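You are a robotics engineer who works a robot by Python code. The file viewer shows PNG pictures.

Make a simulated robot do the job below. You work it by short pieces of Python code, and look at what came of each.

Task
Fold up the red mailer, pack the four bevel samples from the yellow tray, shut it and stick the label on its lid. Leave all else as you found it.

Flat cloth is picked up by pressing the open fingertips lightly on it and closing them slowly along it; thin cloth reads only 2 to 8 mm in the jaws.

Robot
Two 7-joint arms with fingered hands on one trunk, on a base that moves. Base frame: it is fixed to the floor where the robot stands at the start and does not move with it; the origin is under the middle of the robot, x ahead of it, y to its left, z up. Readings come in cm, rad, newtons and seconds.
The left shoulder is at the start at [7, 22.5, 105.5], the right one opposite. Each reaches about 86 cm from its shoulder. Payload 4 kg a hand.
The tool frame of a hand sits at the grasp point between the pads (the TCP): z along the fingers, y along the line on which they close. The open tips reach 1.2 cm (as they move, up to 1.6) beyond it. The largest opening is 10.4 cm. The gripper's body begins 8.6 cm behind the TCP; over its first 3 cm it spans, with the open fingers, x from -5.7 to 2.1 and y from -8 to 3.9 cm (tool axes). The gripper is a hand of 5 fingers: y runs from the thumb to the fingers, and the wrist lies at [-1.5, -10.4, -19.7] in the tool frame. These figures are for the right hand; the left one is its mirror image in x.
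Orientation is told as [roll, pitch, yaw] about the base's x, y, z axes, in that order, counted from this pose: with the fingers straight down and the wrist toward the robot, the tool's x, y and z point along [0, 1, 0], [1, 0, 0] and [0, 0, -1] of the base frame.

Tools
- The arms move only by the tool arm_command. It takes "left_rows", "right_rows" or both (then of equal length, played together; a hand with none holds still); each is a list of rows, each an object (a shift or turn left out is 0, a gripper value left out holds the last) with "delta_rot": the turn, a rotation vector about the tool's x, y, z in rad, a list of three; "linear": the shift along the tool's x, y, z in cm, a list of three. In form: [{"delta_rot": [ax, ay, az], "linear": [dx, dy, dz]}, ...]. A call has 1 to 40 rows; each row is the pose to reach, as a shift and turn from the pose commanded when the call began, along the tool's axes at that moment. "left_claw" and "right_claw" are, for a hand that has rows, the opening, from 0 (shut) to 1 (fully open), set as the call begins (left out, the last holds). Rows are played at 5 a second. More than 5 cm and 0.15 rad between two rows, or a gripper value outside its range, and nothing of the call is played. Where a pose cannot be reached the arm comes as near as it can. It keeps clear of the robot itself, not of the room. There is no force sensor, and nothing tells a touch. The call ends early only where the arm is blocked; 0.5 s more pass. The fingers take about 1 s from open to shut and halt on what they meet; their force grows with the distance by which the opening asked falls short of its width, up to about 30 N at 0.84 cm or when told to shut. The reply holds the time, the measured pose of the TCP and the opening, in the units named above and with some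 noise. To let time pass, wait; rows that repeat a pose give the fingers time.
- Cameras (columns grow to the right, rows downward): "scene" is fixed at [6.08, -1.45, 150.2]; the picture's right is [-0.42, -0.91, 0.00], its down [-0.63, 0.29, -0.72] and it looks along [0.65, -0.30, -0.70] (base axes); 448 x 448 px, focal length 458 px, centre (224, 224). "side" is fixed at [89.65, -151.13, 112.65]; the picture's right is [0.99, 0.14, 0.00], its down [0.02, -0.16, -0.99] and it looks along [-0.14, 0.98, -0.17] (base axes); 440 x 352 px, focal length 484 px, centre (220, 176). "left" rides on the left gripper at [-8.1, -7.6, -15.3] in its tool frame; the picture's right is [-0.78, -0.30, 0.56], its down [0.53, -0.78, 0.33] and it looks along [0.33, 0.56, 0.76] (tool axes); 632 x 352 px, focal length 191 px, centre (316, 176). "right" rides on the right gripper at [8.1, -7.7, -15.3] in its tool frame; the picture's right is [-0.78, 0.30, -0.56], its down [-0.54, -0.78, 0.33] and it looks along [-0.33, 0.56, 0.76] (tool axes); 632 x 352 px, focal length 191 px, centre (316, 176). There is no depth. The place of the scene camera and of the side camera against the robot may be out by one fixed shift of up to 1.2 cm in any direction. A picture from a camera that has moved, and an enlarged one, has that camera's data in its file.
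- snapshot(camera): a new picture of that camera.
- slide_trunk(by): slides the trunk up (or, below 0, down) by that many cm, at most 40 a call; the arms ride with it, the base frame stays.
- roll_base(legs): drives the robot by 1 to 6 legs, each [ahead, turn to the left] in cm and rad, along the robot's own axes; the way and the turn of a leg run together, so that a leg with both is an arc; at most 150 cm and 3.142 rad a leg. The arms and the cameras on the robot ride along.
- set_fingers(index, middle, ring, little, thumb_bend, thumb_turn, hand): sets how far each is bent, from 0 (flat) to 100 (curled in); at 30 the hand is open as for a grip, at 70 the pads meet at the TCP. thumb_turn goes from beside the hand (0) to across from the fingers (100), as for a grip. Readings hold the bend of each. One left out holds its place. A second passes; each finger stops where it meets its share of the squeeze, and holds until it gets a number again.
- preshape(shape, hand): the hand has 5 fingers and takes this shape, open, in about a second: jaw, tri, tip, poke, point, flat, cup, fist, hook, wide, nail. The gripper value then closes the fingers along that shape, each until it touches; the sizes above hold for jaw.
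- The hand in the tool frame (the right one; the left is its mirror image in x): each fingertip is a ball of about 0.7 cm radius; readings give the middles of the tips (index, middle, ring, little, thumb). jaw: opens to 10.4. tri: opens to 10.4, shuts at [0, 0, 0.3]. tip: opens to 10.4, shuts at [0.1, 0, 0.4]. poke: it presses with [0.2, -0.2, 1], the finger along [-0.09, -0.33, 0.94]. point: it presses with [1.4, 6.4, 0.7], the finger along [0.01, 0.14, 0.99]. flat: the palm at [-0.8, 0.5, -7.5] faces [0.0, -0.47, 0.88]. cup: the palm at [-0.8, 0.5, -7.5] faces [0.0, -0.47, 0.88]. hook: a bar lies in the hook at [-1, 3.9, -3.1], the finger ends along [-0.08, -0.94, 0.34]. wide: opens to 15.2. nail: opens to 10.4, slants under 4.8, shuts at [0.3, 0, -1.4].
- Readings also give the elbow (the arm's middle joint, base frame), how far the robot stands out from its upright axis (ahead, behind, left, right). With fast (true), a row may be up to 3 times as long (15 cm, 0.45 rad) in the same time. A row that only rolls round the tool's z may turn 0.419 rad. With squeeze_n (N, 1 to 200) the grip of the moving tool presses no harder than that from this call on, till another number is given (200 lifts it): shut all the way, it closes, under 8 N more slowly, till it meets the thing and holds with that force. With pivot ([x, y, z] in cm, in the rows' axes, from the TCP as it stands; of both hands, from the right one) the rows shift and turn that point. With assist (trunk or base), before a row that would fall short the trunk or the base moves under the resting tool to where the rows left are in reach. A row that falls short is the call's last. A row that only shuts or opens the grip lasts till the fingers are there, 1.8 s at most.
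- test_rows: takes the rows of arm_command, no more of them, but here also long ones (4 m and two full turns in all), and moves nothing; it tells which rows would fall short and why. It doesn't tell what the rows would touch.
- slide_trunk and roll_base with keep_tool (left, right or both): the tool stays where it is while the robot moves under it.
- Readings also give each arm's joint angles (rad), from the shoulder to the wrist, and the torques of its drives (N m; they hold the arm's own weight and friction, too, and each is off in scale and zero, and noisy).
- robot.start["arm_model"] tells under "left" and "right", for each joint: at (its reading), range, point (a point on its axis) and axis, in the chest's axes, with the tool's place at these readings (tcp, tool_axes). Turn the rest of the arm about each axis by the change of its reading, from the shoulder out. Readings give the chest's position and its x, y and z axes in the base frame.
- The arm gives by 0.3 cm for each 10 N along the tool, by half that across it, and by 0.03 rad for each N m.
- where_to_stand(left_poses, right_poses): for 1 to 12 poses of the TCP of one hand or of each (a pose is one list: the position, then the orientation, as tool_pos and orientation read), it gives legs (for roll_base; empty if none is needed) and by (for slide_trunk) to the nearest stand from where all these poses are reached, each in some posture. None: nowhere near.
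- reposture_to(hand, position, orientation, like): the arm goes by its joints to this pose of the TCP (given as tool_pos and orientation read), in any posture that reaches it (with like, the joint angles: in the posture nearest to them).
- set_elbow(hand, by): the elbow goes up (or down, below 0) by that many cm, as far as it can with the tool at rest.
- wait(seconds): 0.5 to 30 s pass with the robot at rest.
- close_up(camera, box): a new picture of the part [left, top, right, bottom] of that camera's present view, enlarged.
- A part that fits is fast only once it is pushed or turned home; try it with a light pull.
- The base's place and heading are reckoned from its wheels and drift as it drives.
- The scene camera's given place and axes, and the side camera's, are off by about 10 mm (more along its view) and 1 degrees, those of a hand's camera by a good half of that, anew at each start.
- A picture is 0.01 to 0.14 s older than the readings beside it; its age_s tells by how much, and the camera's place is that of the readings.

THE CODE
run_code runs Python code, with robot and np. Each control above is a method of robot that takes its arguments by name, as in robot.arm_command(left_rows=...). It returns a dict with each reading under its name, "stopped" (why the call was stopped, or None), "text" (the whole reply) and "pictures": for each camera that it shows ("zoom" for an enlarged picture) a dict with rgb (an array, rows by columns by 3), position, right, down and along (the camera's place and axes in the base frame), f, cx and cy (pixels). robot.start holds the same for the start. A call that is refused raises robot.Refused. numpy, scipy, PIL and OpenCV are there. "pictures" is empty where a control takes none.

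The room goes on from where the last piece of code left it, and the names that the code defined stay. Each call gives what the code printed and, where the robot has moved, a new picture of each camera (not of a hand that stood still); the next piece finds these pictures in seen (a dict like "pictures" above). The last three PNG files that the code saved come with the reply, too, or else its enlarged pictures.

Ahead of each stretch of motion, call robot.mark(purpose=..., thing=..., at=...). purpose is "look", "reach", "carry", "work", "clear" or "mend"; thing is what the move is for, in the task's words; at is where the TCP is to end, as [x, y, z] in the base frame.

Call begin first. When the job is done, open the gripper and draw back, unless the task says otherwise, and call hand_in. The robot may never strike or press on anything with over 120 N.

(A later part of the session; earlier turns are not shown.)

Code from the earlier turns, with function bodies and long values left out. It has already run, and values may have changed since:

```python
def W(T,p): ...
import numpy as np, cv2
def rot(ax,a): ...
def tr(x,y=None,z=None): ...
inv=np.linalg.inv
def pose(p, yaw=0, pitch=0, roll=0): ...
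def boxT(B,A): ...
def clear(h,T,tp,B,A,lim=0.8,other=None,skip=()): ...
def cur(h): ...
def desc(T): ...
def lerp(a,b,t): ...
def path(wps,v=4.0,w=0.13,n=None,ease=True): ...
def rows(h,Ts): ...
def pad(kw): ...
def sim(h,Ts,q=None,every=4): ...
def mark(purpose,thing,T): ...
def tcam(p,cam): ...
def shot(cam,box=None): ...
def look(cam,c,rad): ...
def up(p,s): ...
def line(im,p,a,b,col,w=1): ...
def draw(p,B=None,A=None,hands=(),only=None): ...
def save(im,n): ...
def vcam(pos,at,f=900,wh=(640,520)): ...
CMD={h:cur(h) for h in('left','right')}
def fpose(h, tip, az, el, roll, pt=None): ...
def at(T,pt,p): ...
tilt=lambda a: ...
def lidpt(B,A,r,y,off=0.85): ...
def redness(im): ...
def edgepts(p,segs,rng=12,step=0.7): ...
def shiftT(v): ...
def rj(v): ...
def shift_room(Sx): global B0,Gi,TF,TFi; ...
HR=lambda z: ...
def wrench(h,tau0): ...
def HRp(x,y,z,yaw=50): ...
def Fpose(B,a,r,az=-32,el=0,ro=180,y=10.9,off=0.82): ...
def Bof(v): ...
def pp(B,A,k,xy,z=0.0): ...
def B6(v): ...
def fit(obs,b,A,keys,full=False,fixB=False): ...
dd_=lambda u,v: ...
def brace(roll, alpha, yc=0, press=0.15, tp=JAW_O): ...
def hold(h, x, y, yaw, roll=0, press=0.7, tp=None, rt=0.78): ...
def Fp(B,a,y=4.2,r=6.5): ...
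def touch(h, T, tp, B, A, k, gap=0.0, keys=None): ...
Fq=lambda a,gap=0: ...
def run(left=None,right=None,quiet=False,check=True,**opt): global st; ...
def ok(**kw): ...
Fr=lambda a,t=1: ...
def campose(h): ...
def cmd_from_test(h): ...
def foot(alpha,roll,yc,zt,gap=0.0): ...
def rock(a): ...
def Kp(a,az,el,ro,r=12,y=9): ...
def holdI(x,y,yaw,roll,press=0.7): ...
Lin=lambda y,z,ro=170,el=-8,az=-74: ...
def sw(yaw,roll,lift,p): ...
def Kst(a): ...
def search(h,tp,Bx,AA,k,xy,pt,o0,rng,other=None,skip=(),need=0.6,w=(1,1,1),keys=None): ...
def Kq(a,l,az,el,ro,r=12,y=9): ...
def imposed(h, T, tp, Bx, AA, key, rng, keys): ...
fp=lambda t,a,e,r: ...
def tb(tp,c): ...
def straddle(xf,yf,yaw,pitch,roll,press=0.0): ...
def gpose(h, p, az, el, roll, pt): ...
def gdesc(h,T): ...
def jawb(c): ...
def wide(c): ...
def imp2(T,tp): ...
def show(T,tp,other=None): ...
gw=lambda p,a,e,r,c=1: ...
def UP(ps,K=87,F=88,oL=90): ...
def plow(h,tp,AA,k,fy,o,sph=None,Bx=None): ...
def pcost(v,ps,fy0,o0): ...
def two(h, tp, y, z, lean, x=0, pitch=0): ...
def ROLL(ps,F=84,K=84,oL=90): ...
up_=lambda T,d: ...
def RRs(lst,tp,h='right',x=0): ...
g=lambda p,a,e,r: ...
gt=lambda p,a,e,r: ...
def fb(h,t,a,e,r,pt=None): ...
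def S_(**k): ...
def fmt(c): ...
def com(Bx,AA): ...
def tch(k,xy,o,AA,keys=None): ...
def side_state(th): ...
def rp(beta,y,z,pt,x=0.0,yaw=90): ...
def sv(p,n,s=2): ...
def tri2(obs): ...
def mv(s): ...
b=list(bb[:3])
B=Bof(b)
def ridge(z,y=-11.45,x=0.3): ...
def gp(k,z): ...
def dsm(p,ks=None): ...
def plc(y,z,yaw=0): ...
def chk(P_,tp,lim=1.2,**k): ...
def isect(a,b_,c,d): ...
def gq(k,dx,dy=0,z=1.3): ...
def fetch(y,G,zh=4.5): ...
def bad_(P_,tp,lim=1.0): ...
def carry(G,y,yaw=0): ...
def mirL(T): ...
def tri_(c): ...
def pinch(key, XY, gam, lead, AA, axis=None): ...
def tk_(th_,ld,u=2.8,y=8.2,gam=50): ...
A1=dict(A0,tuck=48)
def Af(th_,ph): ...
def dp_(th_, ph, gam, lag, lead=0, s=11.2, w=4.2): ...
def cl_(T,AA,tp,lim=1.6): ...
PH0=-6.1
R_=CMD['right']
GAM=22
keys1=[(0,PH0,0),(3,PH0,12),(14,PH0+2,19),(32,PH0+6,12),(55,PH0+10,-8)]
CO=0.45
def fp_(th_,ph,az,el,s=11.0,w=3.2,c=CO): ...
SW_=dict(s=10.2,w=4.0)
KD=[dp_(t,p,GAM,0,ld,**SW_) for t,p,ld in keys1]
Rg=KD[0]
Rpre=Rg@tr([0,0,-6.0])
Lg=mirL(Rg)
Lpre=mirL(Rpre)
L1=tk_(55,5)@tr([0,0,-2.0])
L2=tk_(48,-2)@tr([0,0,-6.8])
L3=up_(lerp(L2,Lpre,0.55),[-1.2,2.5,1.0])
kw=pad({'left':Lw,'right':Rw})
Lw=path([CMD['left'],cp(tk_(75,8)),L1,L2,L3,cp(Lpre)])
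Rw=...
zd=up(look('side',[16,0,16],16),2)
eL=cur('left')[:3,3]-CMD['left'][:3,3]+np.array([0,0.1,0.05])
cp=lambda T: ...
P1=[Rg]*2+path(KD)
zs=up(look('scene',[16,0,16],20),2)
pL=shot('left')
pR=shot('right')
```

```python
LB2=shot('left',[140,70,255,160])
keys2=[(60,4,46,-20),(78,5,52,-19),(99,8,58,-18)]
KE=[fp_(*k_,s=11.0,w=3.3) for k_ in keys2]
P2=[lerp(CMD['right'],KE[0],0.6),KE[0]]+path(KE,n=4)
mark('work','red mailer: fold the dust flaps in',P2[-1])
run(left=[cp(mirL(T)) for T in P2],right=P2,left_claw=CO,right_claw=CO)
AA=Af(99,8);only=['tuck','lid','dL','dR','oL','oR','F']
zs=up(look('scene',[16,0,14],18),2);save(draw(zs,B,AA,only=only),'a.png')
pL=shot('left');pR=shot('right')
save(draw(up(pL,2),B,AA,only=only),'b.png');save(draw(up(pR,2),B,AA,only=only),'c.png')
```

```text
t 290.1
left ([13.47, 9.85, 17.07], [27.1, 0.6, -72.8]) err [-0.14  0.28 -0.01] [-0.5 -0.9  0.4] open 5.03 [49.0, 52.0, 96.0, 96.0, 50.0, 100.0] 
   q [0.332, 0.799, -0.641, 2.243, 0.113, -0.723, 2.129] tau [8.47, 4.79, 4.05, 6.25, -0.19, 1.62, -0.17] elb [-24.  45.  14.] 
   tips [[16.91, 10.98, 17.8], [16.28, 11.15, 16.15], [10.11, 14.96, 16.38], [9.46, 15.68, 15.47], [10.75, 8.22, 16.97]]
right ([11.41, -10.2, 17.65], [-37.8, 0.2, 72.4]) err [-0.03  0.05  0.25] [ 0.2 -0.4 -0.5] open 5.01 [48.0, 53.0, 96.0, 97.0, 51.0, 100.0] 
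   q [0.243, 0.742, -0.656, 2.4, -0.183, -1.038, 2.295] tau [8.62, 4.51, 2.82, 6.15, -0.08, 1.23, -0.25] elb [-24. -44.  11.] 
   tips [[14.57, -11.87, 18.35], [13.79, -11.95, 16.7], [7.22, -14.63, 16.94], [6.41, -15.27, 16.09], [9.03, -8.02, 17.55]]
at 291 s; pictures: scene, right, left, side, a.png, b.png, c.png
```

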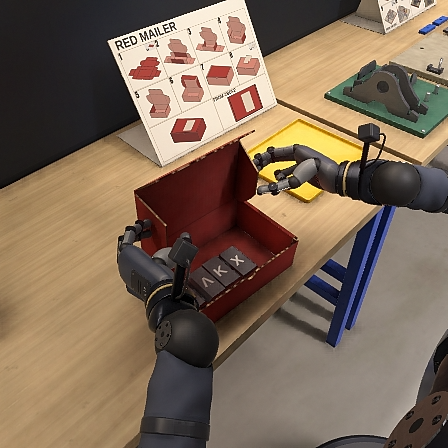

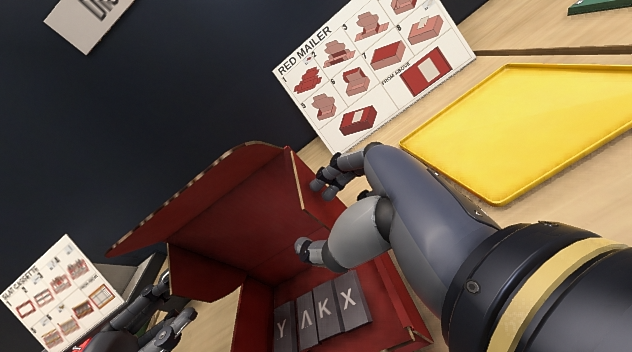

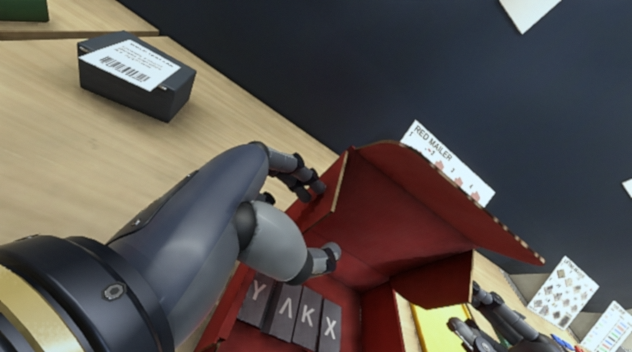

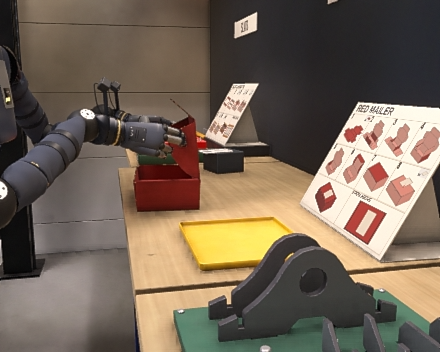

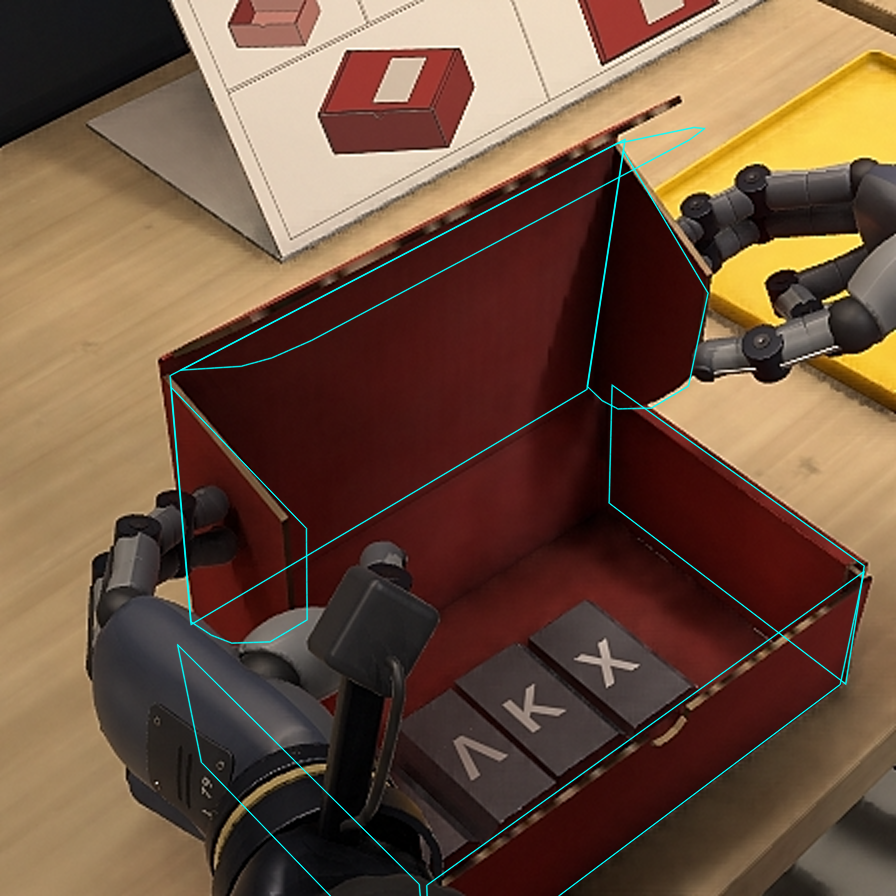

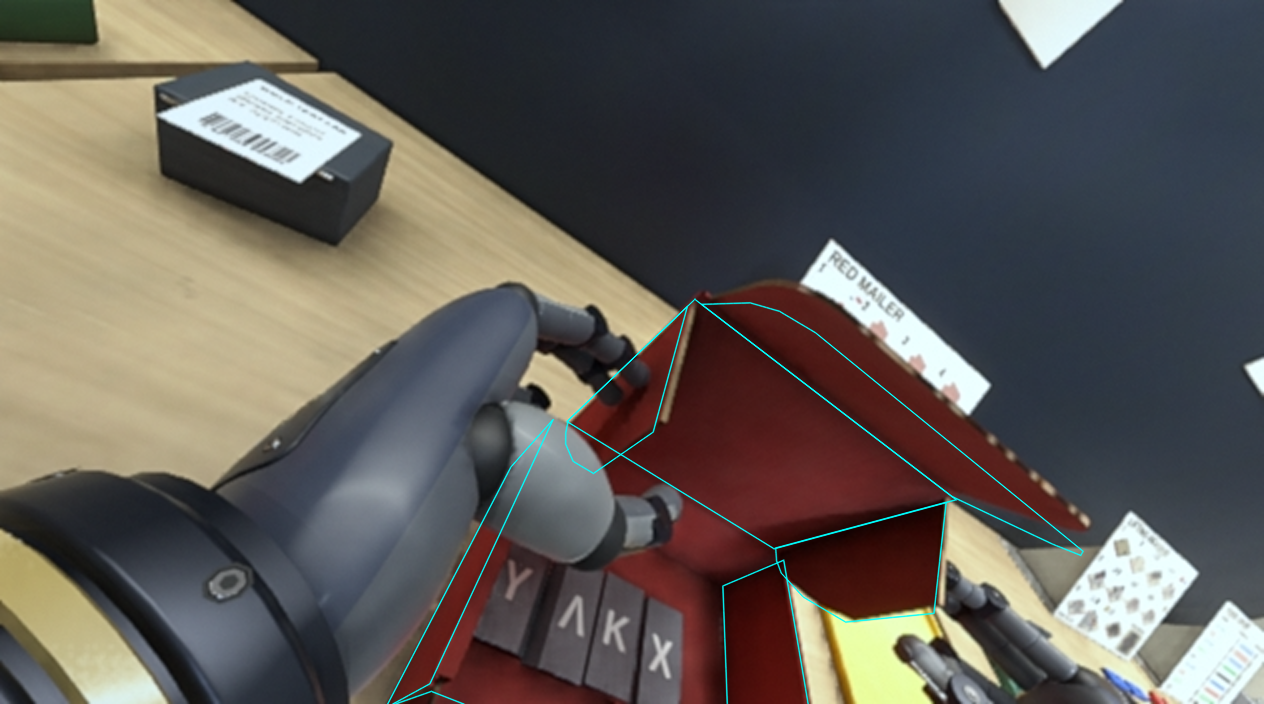

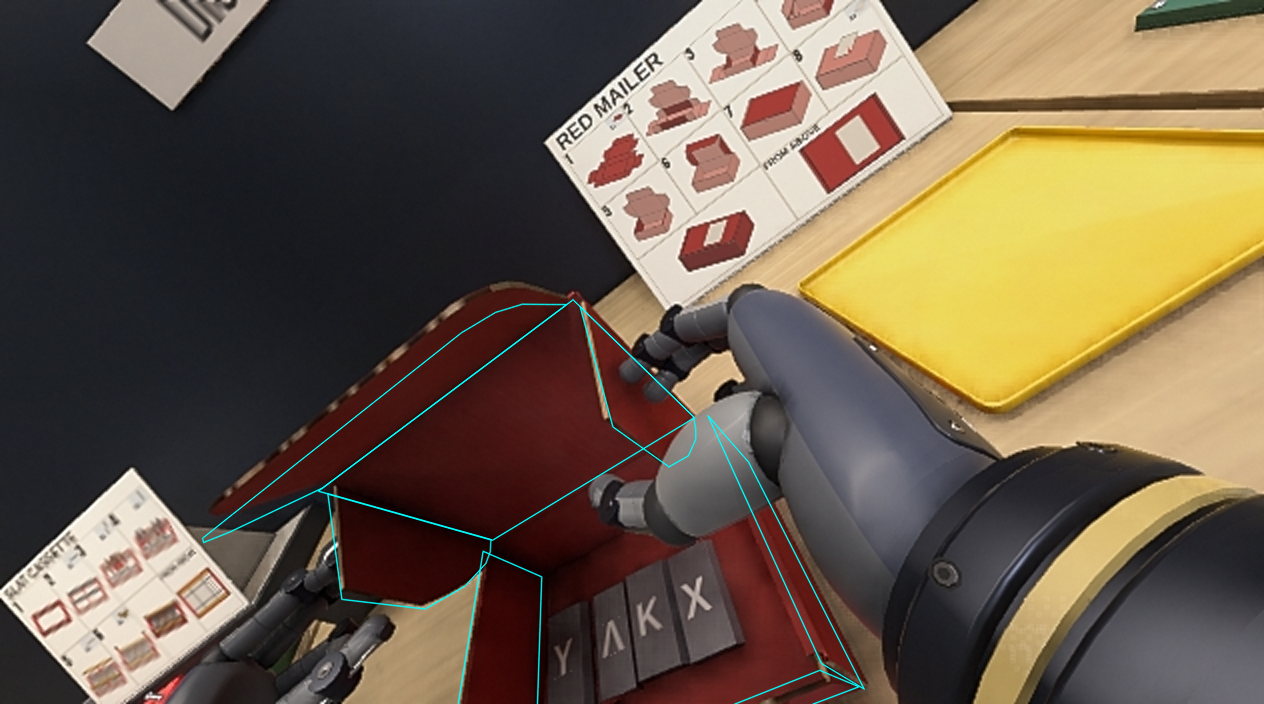

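```python
LB3=shot('left',[70,20,205,130])
eL=cur('left')[:3,3]-CMD['left'][:3,3]
keys3=[(99,8,58,-18),(99,25,66,-18),(98,42,73,-18),(97,55,78,-18)]
KF=[fp_(*k_,s=11.0,w=3.3) for k_ in keys3]
P3=path(KF,v=1.6)
print(len(P3),fmt(cl_(KF[-1],Af(97,55),tri_(CO),2.0)))
Ld=[cp(mirL(T)) for T in P3]
mark('work','red mailer: lower the lid with its flaps inside the walls',P3[-1])
run(left=Ld,right=P3)
AA=dict(Af(97,55),tuck=42)
zs=up(look('scene',[13,0,10],18),2);save(draw(zs,B,AA,only=only),'a.png')
pL=shot('left');pR=shot('right')
save(draw(up(pL,2),B,AA,only=only),'b.png');save(draw(up(pR,2),B,AA,only=only),'c.png')
```

```text
8 {'F': ('thumb2', 1.94), 'eFR': ('middle2', 1.49), 'dR': ('index2', -0.04), 'oR': ('middle2', 1.0), 'sR': ('middle2', 0.98), 'iR': ('middle2', 1.01)}
t 293.6
left ([7.21, 11.53, 10.7], [7.0, 0.8, -72.5]) err [-0.12  0.11  0.17] [-0.4 -0.9  0.3] open 4.7 [52.0, 52.0, 95.0, 96.0, 50.0, 100.0] 
   q [0.344, 1.108, -0.869, 2.115, 0.305, -0.108, 2.023] tau [7.41, 8.05, 5.44, 4.08, -0.11, 0.88, -0.1] elb [-27.  51.  21.] 
   tips [[10.24, 11.34, 11.36], [10.34, 11.78, 9.78], [5.82, 17.49, 10.05], [5.46, 18.39, 9.14], [4.09, 10.94, 10.59]]
right ([5.17, -10.85, 10.52], [-17.5, 0.2, 72.2]) err [ 0.08  0.   -0.01] [ 0.1 -0.2 -0.2] open 4.63 [52.0, 52.0, 95.0, 96.0, 52.0, 100.0] 
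   q [-0.023, 1.016, -0.607, 2.311, -0.215, -0.414, 2.393] tau [7.33, 8.44, 4.83, 6.21, -0.19, 0.55, -0.1] elb [-30. -50.  17.] 
   tips [[8.27, -11.16, 11.26], [8.1, -11.6, 9.62], [2.71, -16.4, 9.75], [2.38, -17.29, 8.99], [2.18, -9.63, 10.42]]
at 294 s; pictures: scene, right, left, side, a.png, b.png, c.png
```

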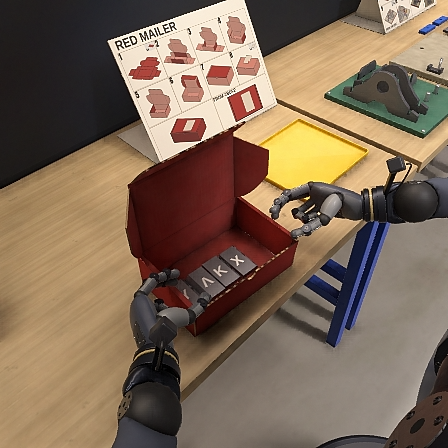

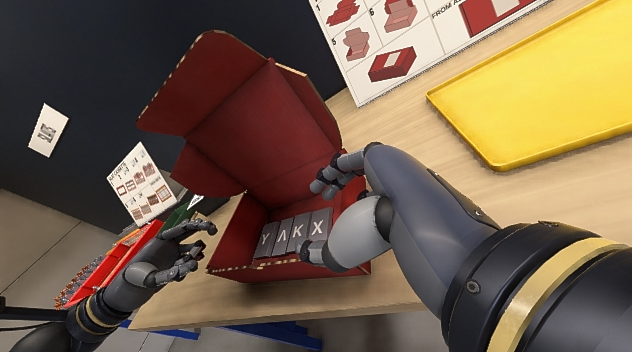

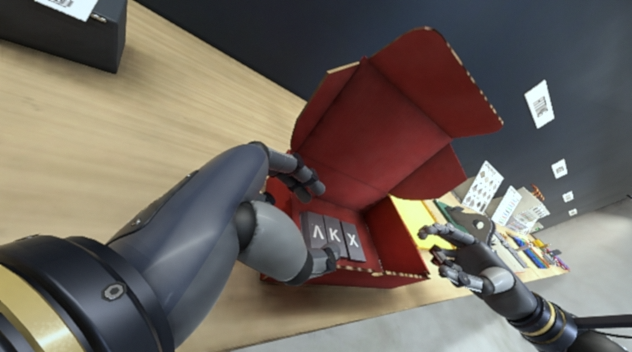

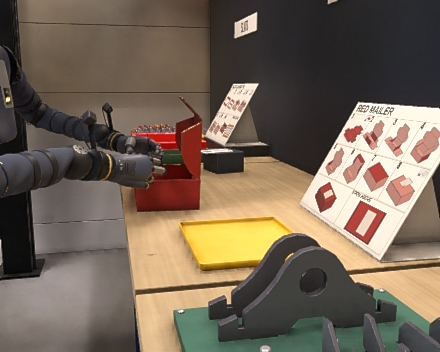

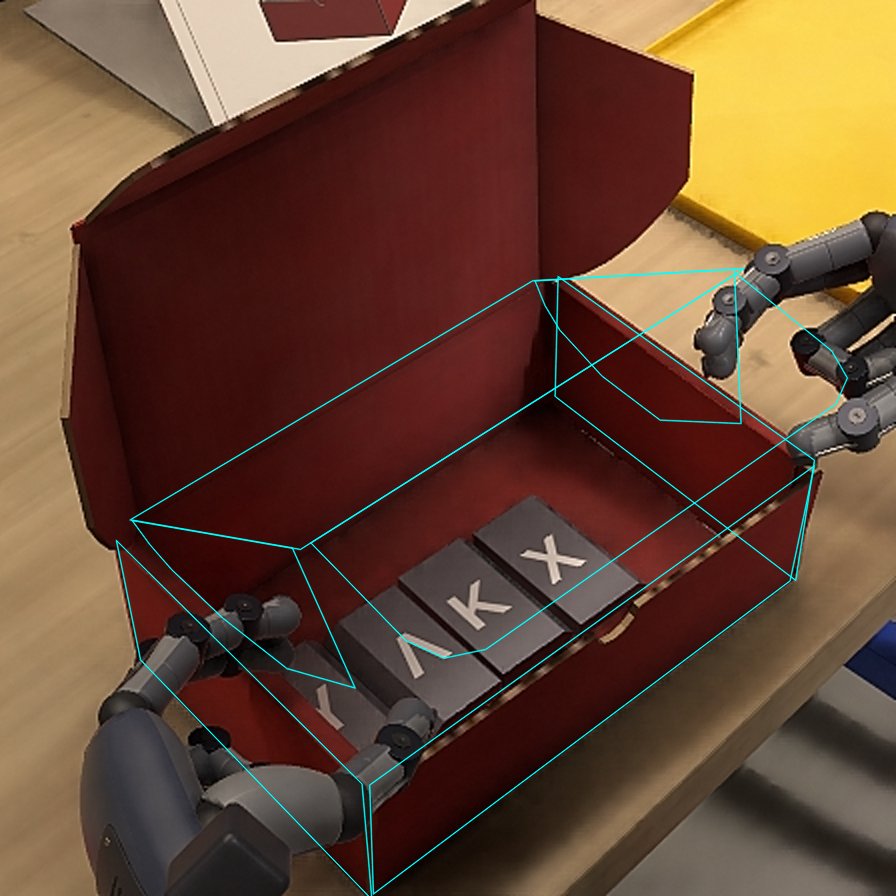

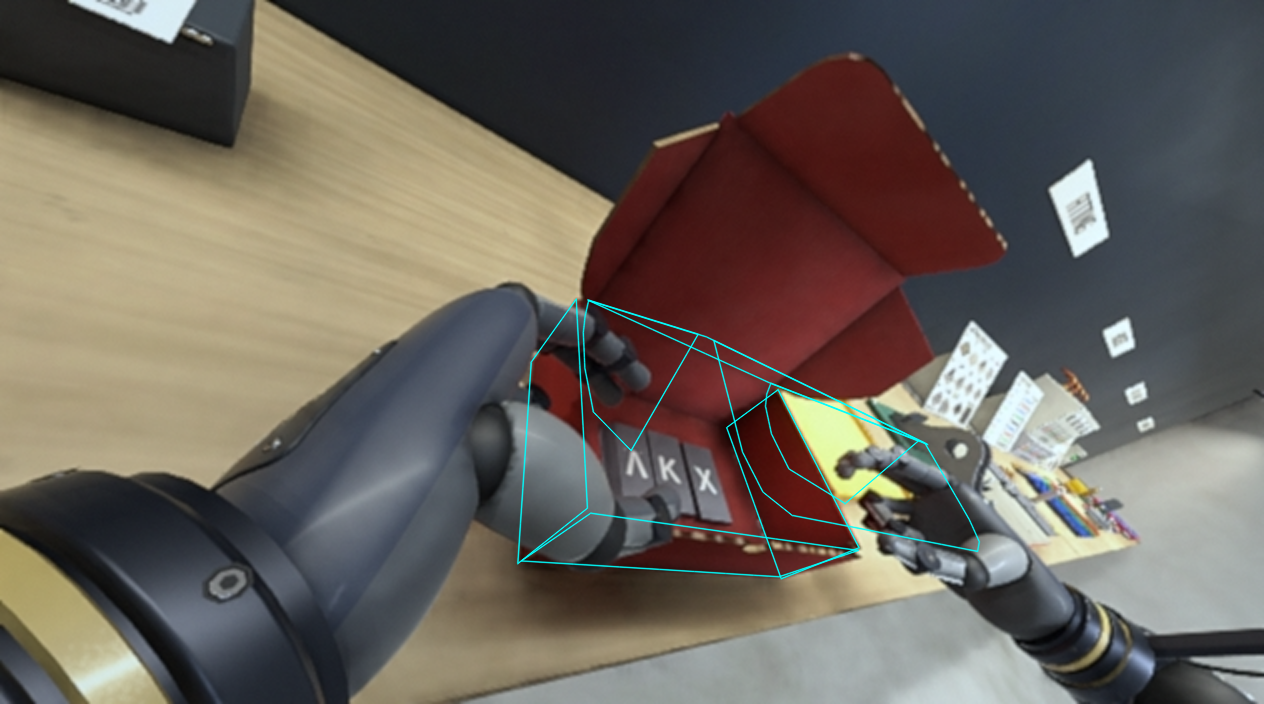

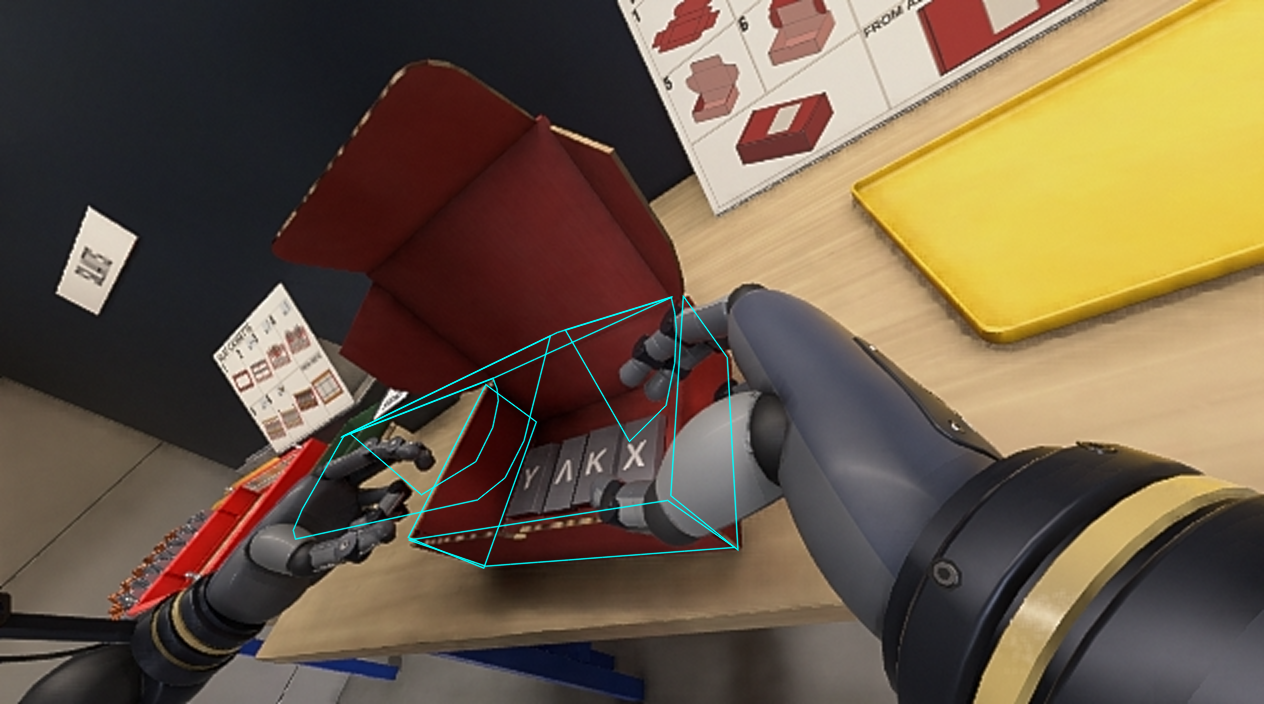

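```python
uL=up(pL,2);uR=up(pR,2)
obs=[(zs,'dR',(27.3,-17.62),(692,72)),(zs,'dR',(21.85,-17.62),(688,182)),(zs,'dL',(27.3,17.62),(64,417)),(zs,'lid',(30.2,11),(76,228)),
 (uL,'dL',(27.3,17.62),(655,145)),(uL,'lid',(30.2,11),(729,116)),(uL,'dR',(27.3,-17.62),(934,355)),(uL,'lid',(30.2,-11),(905,277)),
 (uR,'dR',(27.3,-17.62),(613,151)),(uR,'lid',(30.2,-11),(543,118)),(uR,'dL',(27.3,17.62),(341,353)),(uR,'lid',(30.2,11),(366,272)),
 (zs,'F',(-15.25,-11.85),(822,472)),(uL,'F',(-15.25,-11.85),(858,556)),(uR,'F',(-15.25,11.85),(412,542)),
 (uL,'tuck',(37.2,-8.7),(1000,235)),(uR,'tuck',(37.2,8.7),(277,236)),(zs,'oR',(7.8,-19.7),(562,276)),(zs,'base',(-7.7,-12.1),(795,580))]
bb,AA=fit(obs,b,dict(Af(52,0),tuck=42),['F','K','lid','dL','dR','tuck'])
save(draw(zs,Bof(bb[:3]),AA,only=only+['K']),'a.png');save(draw(uR,Bof(bb[:3]),AA,only=only+['K']),'b.png')
zd=up(look('side',[16,0,16],16),2);save(draw(zd,Bof(bb[:3]),AA,only=['tuck','lid','oR','dR','K']),'c.png')
```

```text
b [11.83 -0.19 -5.89  0.    0.    0.  ] {'F': 85.3, 'K': 83.1, 'lid': 6.1, 'eFL': 90.0, 'eKL': 90.0, 'oL': 90.0, 'sL': 88.0, 'iL': 92.0, 'eKR': 90.0, 'eFR': 90.0, 'oR': 90.0, 'sR': 88.0, 'iR': 92.0, 'tuck': 37.5, 'dL': 51.7, 'dR': 51.9} res mm [0.5, 0.6, -0.9, -1.1, 0.2, -0.5, -1.7, -0.6, -1.1, 0.9, -2.8, -1.1, -1.2, 3.6, -1.3, 1.4, -0.7, -0.7, -0.1, -2.7, -2.4, -1.8, 0.2, 0.2, -0.4, -0.5, 2.1, -0.2, -2.8, -0.1, 4.3, 2.5, -7.1, -1.8, -0.0, -0.2, 0.6, -0.3]
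at 294 s; pictures: a.png, b.png, c.png
```

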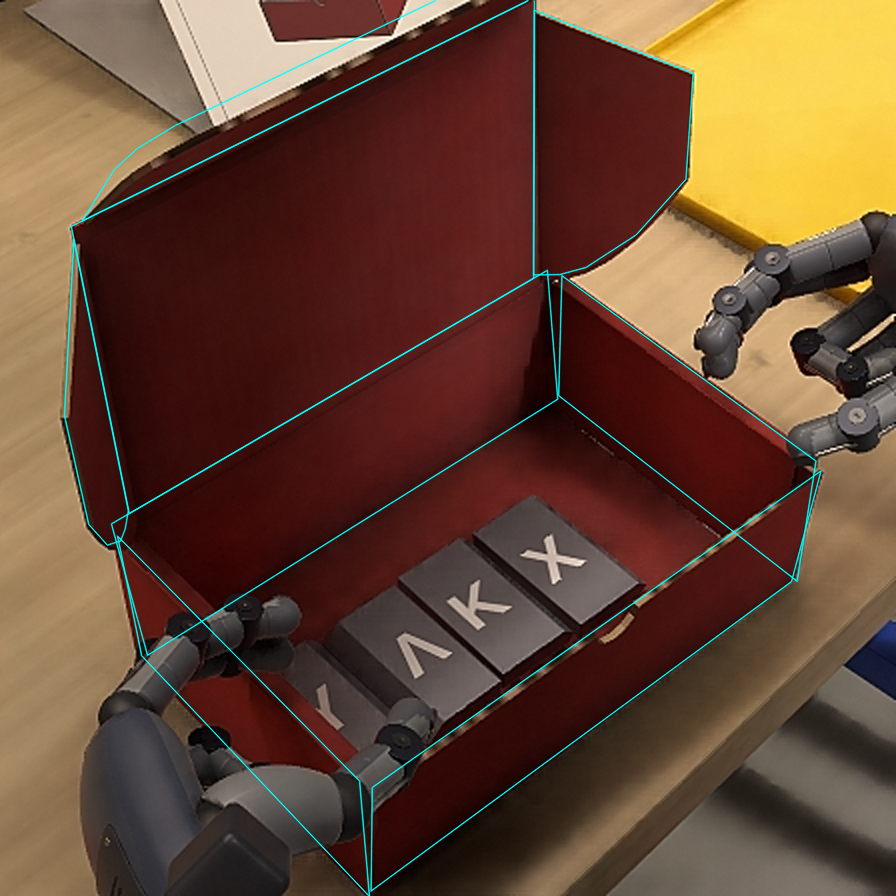

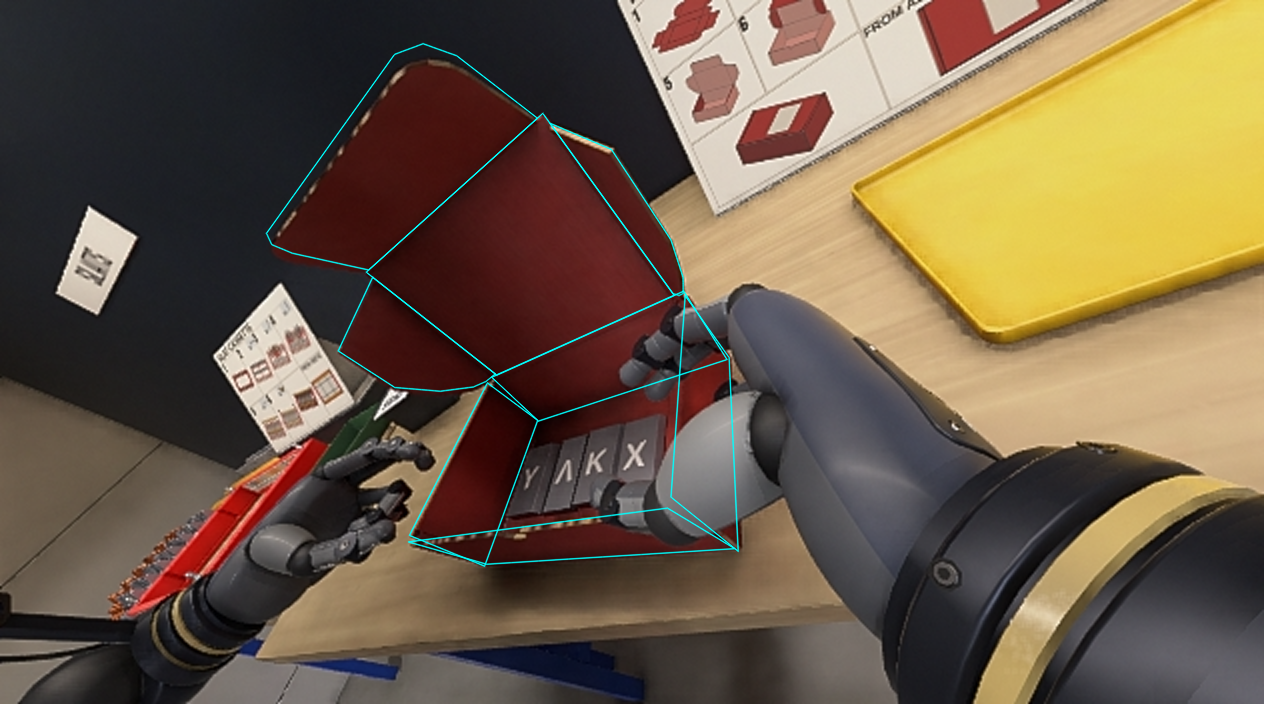

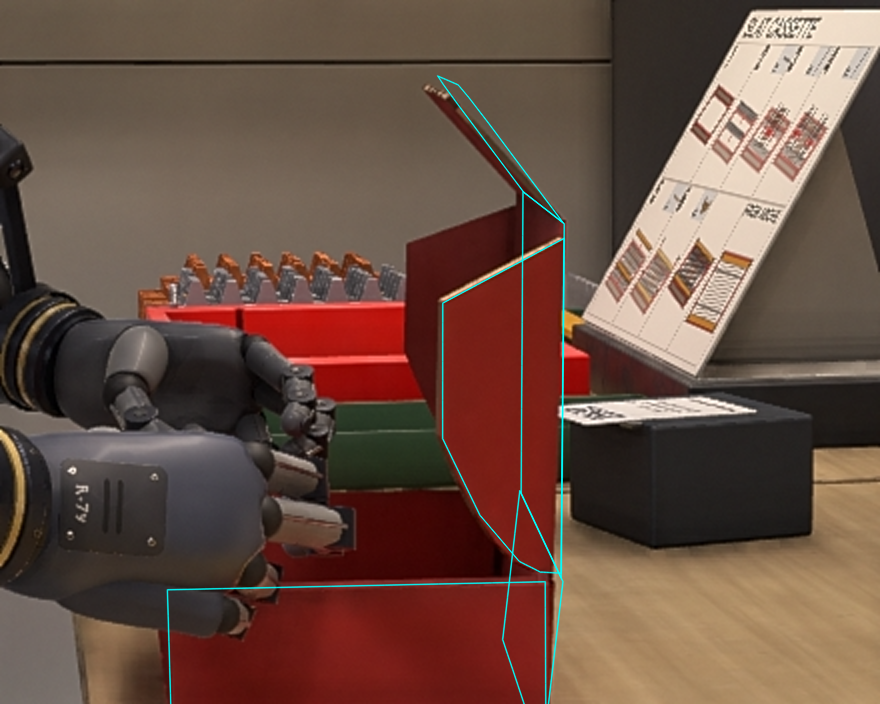

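```python
b=[11.82,-0.15,-5.7];B=Bof(b)
A1=dict(A1,F=85.5,K=85,tuck=44)
def Af(th_,ph,K=85): return dict(A1,dL=th_,dR=th_,K=K,lid=ph+90-K)
CC=0.4;TC=tri_(CC)
def ch_(th_,ph,K=85,s=10.0,w=4.2,az=110,el=-14,roll=-12,follow=1.0):
    p=W(boxT(np.eye(4),Af(th_,ph,K))['dR'],[15.3+s,-11-w,-0.8])
    T=inv(B)@gpose('right',[0,0,0],az,el,roll,TC[4]);return B@tr(p)@rot('y',-ph*follow)@T
def lidc(T,AA,tp=None): return W(inv(boxT(B,AA)['lid'])@T,(TC if tp is None else tp)[:2])-[15.3,0,0]
for az in (105,110,115):
  for w in (4.0,4.4):
    T=ch_(98,0,az=az,w=w);print(az,w,lidc(T,Af(98,0)).round(2).tolist(),fmt(cl_(T,Af(98,0),TC,1.5)))
```

```text
105 4.0 [[11.96, -9.29, -0.92], [10.26, -9.57, -1.37]] {'lid': ('index2', 0.1), 'dR': ('thumb2', -0.1)}
105 4.4 [[11.96, -9.23, -0.52], [10.26, -9.51, -0.98]] {'lid': ('index2', -0.3), 'dR': ('thumb2', -0.1)}
110 4.0 [[11.96, -8.86, -0.73], [10.26, -9.1, -1.21]] {'lid': ('index2', -0.09), 'dR': ('thumb2', -0.1)}
110 4.4 [[11.96, -8.8, -0.33], [10.26, -9.05, -0.81]] {'lid': ('index2', -0.49), 'dR': ('thumb2', -0.1)}
115 4.0 [[11.96, -8.45, -0.5], [10.26, -8.65, -1.0]] {'lid': ('index2', -0.32), 'dR': ('thumb2', -0.1)}
115 4.4 [[11.96, -8.4, -0.11], [10.26, -8.59, -0.61]] {'lid': ('index2', -0.71), 'dR': ('thumb2', -0.1)}
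at 294 s; pictures: none, as the robot has not moved
```

```python
def hold2(th_,ph,K=85,**k): return ch_(th_,ph,K,**dict(dict(w=3.95,az=108,el=-10,roll=-12),**k))
H0=hold2(98,0);Hpre=up_(H0,[1.3,-6.3,0]);Hmid=up_(H0,[0.9,-2.6,0])
R_=CMD['right']
Rw=path([R_,up_(R_,[0.5,-4.5,2.5]),up_(lerp(R_,Hpre,0.6),[0,-5.5,0.5]),Hpre])
for T in Rw:print(desc(T)[0],fmt(cl_(T,Af(52,0),TC,2.0)))
for T,a in ((Hmid,62),(lerp(Hmid,H0,0.5),80),(H0,98)):print(a,fmt(cl_(T,Af(a,0),TC,1.5)),imposed('right',T,TC,B,Af(a,0),'dR',np.arange(40,120,1.0),['dR']))
kd=[(98,0,85),(98,10,89),(98,25,90),(97,42,90),(96,56,90)]
KH=[hold2(*k_) for k_ in kd]
for k_,T in zip(kd,KH):print(k_,desc(T),fmt(cl_(T,Af(*k_),TC,2.0)))
sim('right',Rw+path([Hpre,Hmid,H0])+path(KH),every=3)
```

```text
[5.1, -12.5, 11.44] {}
[5.14, -15.3, 12.98] {}
[6.9, -18.09, 14.18] {}
[9.28, -19.58, 14.78] {}
[11.76, -20.38, 15.44] {}
[14.49, -20.07, 16.55] {}
[16.97, -18.77, 17.68] {}
[18.38, -17.71, 18.34] {}
62 {'lid': ('index2', 1.14), 'dR': ('thumb2', 0.14)} (np.float64(59.0), 'dR', np.str_('thumb2'))
80 {'lid': ('index2', 0.53), 'dR': ('thumb2', -0.0)} (np.float64(80.0), 'dR', np.str_('thumb2'))
98 {'lid': ('index2', 0.08), 'dR': ('thumb2', -0.1)} (np.float64(99.0), 'dR', np.str_('thumb2'))
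(98, 0, 85) ([17.71, -11.31, 18.34], [14.4, 11.8, 79.8]) {'lid': ('index2', 0.08), 'dR': ('thumb2', -0.1)}
(98, 10, 89) ([15.37, -11.08, 17.98], [15.5, 21.2, 76.1]) {'lid': ('index2', 0.08), 'dR': ('thumb2', -0.1)}
(98, 25, 90) ([12.71, -10.81, 16.81], [18.6, 35.0, 69.6]) {'lid': ('index2', 0.08), 'dR': ('thumb2', -0.1)}
(97, 42, 90) ([10.32, -10.65, 14.75], [26.0, 50.1, 58.8]) {'lid': ('index2', 0.08), 'dR': ('thumb2', -0.1)}
(96, 56, 90) ([8.87, -10.57, 12.58], [38.7, 61.2, 43.5]) {'lid': ('index2', 0.09), 'eFR': ('thumb2', 1.6), 'dR': ('thumb2', -0.1), 'oR': ('thumb2', 1.27), 'sR': ('thumb2', 1.27), 'iR': ('thumb2', 1.32)}
0 [-0.05  1.08 -0.56  2.32 -0.19 -0.38  2.43] 0.0 elb [-30. -52.  19.] wr [-11. -28.  16.]
3 [ 0.07  1.28 -0.5   2.05 -0.14  0.16  2.59] 0.0 elb [-29. -54.  25.] wr [ -3. -38.  18.]
6 [ 0.68  1.02 -0.85  1.52 -0.35  0.72  2.76] 0.0 elb [-19. -50.  22.] wr [ 10. -40.  18.]
9 [ 0.77  0.89 -0.93  1.55 -0.43  0.63  2.81] 0.0 elb [-15. -47.  21.] wr [ 12. -33.  18.]
12 [ 0.56  0.89 -0.75  1.66 -0.42  0.62  2.46] 0.0 elb [-19. -47.  18.] wr [  9. -33.  16.]
15 [ 0.34  0.81 -0.56  1.7  -0.44  0.73  2.02] 0.0 elb [-22. -46.  14.] wr [  6. -32.  13.]
18 [ 0.24  0.73 -0.46  1.67 -0.48  0.88  1.7 ] 0.0 elb [-24. -44.  11.] wr [  5. -32.  10.]
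at 294 s; pictures: none, as the robot has not moved
```

```python
eL=np.array([-0.2,0.25,0.22])
Rw=path([R_,up_(R_,[0.5,-4.5,2.5]),up_(lerp(R_,Hpre,0.6),[0,-5.5,0.5]),Hpre,Hmid])+path([Hmid,H0],n=4)
Lw=[cp(mirL(T)) for T in Rw]
d0=CMD['left'][:3,3]-cp(mirL(R_))[:3,3];print(d0)
for T in Rw[:-5]:
    c=cl_(T,Af(52,0),TC,1.2)
    if c:print(desc(T)[0],fmt(c))
mark('mend','red mailer: take the lid by its corners, dust flaps in',H0)
run(left=Lw,right=Rw,left_claw=CC,right_claw=CC)
AA=Af(98,0)
zs=up(look('scene',[16,0,14],18),2);save(draw(zs,B,AA,only=only),'a.png')
pL=shot('left');pR=shot('right')
save(draw(up(pL,2),B,AA,only=only),'b.png');save(draw(up(pR,2),B,AA,only=only),'c.png')
```

```text
[-0.20263058  0.00837698  0.22530381]
[18.37, -15.89, 18.34] {'dR': ('thumb2', 1.04)}
t 296.8
left ([19.95, 9.54, 18.5], [-26.0, 13.0, -79.8]) err [-0.06  0.16  0.37] [-0.5 -1.1 -0.2] open 4.05 [54.0, 54.0, 95.0, 96.0, 56.0, 100.0] 
   q [1.201, 0.723, -1.489, 1.176, -0.003, 0.935, 2.536] tau [16.4, 1.0, 6.56, 2.14, 0.78, 0.56, -0.02] elb [-9. 43. 26.] 
   tips [[21.97, 7.91, 19.81], [22.5, 8.04, 18.25], [22.2, 14.97, 16.88], [22.71, 15.73, 15.87], [17.35, 10.34, 17.72]]
right ([17.74, -11.43, 18.45], [14.6, 12.0, 79.6]) err [ 0.03 -0.12  0.1 ] [-0.1 -0.2  0.2] open 4.12 [54.0, 54.0, 95.0, 96.0, 54.0, 100.0] 
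   q [0.773, 0.899, -0.941, 1.552, -0.415, 0.627, 2.8] tau [13.99, 5.98, 7.27, 5.18, 0.87, 0.11, -0.09] elb [-16. -47.  21.] 
   tips [[20.04, -10.26, 19.74], [20.51, -10.41, 18.16], [18.89, -17.21, 16.8], [19.23, -17.99, 15.93], [14.96, -11.91, 17.76]]
at 297 s; pictures: scene, right, left, side, a.png, b.png, c.png
```

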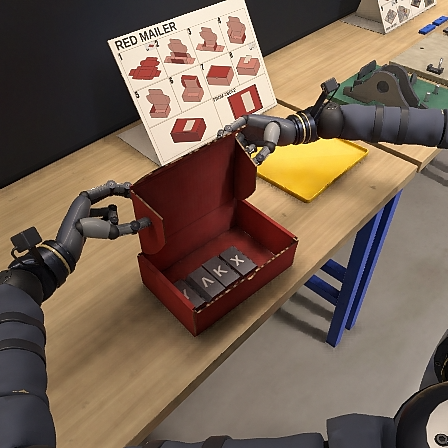

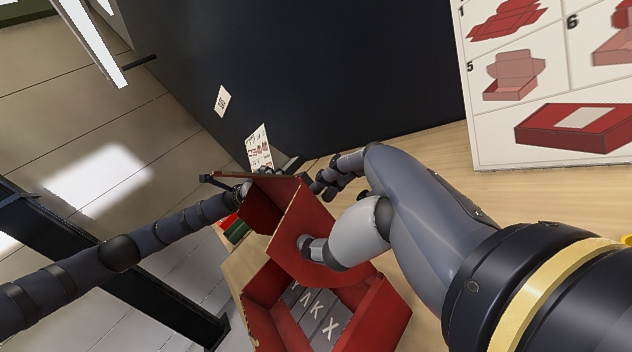

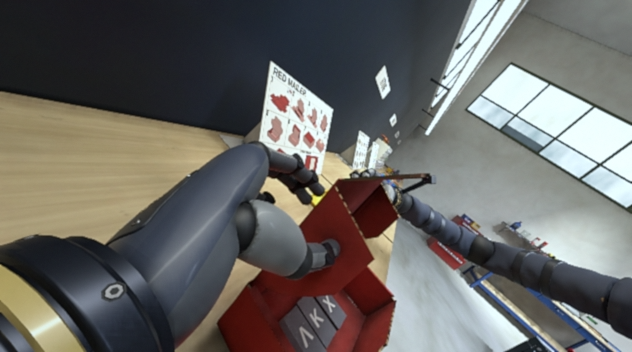

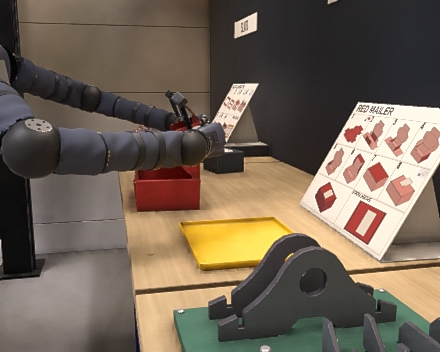

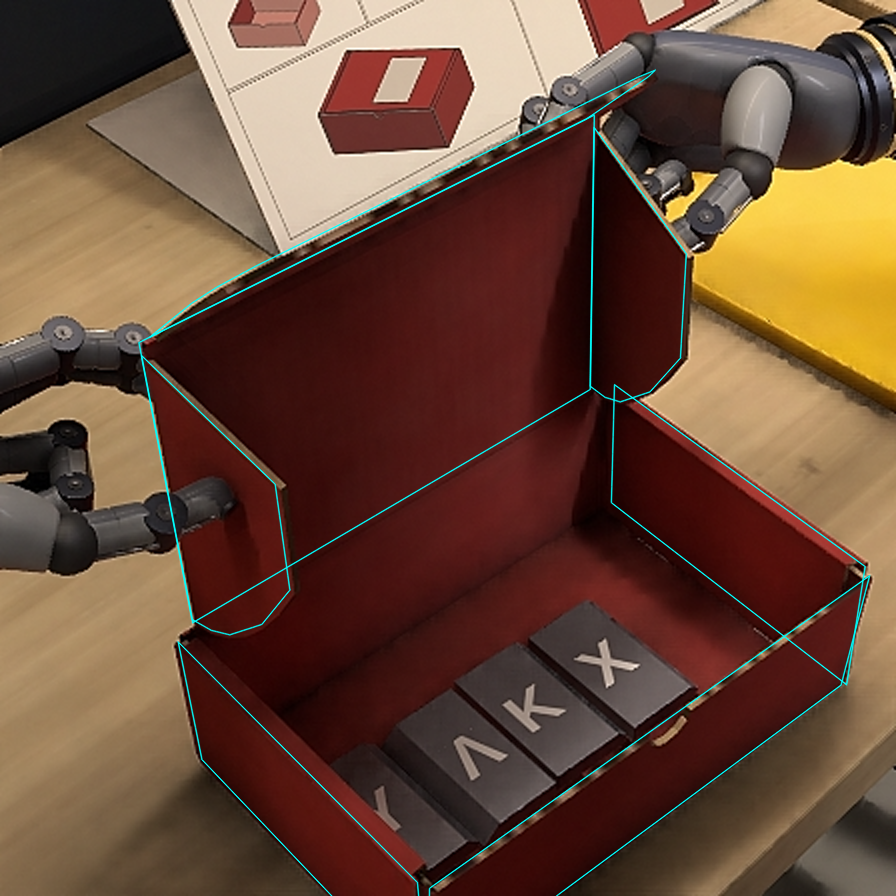

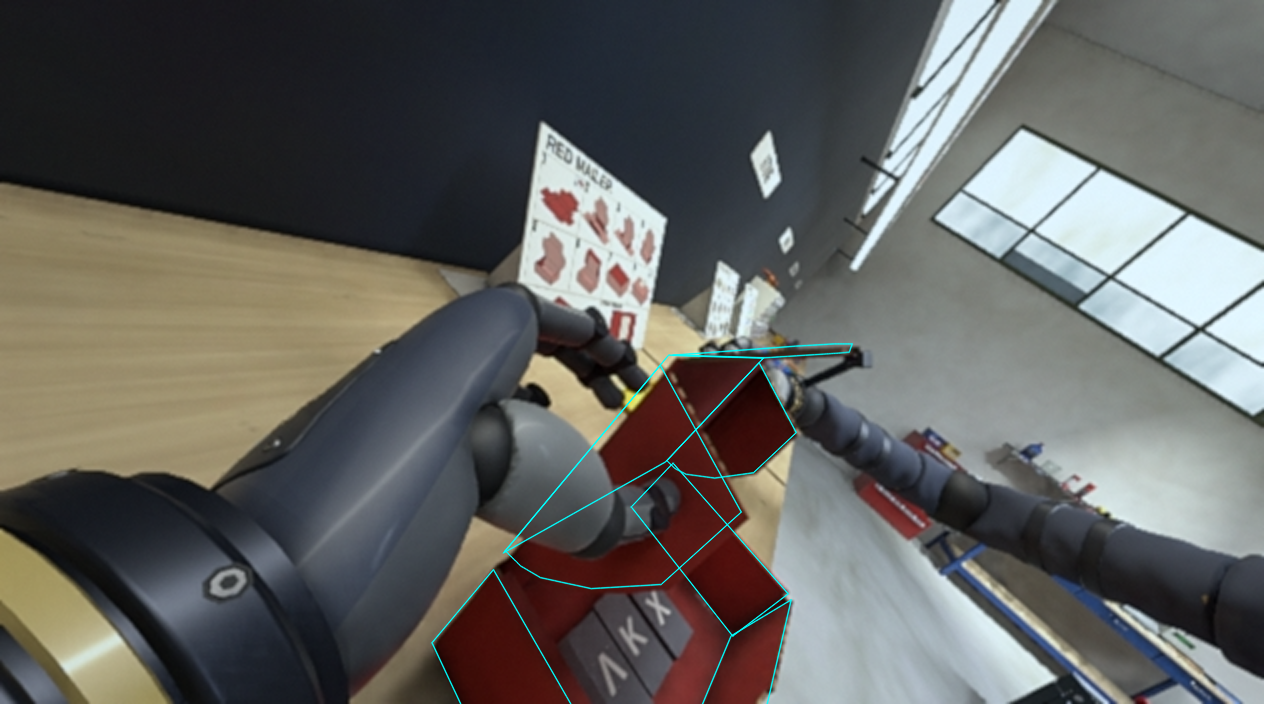

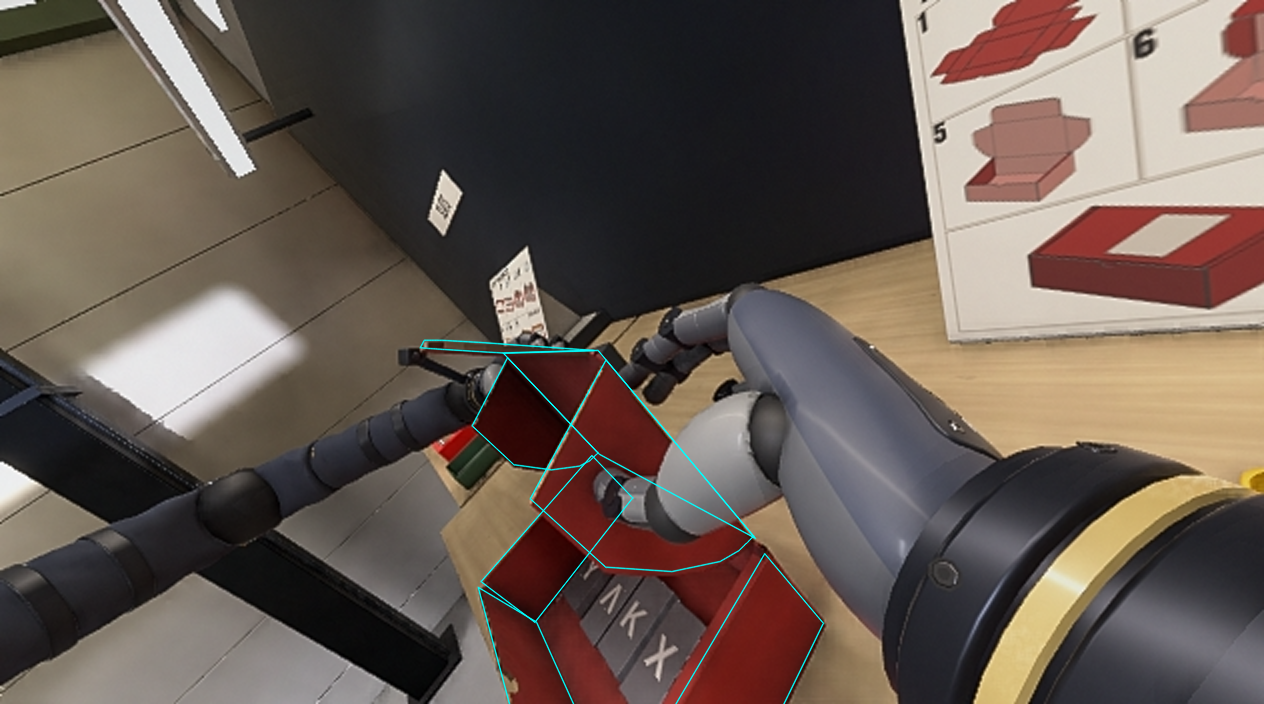

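```python
eL=np.array([-0.12,0.2,0.3])
KH=[hold2(*k_) for k_ in [(98,0,85),(98,10,89),(98,27,90)]]
Rw=path(KH,n=6);Lw=[cp(mirL(T)) for T in Rw]
mark('work','red mailer: lower the lid with its flaps inside the walls',Rw[-1])
run(left=Lw,right=Rw)
AA=Af(98,27,90)
zs=up(look('scene',[14,0,12],18),2);save(draw(zs,B,AA,only=only),'a.png')
pL=shot('left');pR=shot('right')
save(draw(up(pL,2),B,AA,only=only),'b.png');save(draw(up(pR,2),B,AA,only=only),'c.png')
```

```text
t 298.7
left ([14.54, 10.12, 16.57], [-30.7, 38.2, -68.1]) err [-0.06  0.16  0.26] [-0.4 -1.3  0.2] open 3.97 [53.0, 54.0, 95.0, 96.0, 55.0, 100.0] 
   q [0.981, 0.82, -1.29, 1.368, 0.003, 0.941, 1.993] tau [13.66, 2.87, 5.62, 2.7, 0.54, 0.63, -0.08] elb [-13.  45.  23.] 
   tips [[15.67, 8.57, 18.75], [16.92, 8.65, 17.57], [17.3, 15.51, 15.92], [18.21, 16.24, 15.21], [12.38, 10.97, 14.6]]
right ([12.46, -10.85, 16.76], [19.5, 37.1, 68.3]) err [ 0.06 -0.07  0.15] [-0.1 -0.3  0.2] open 4.17 [53.0, 54.0, 95.0, 96.0, 54.0, 100.0] 
   q [0.463, 0.874, -0.672, 1.696, -0.401, 0.658, 2.239] tau [12.2, 6.87, 5.26, 5.09, 0.66, 0.36, -0.09] elb [-20. -47.  16.] 
   tips [[13.93, -9.6, 18.9], [15.07, -9.81, 17.72], [14.17, -16.68, 16.07], [14.86, -17.5, 15.48], [10.17, -11.33, 15.06]]
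at 299 s; pictures: scene, right, left, side, a.png, b.png, c.png
```

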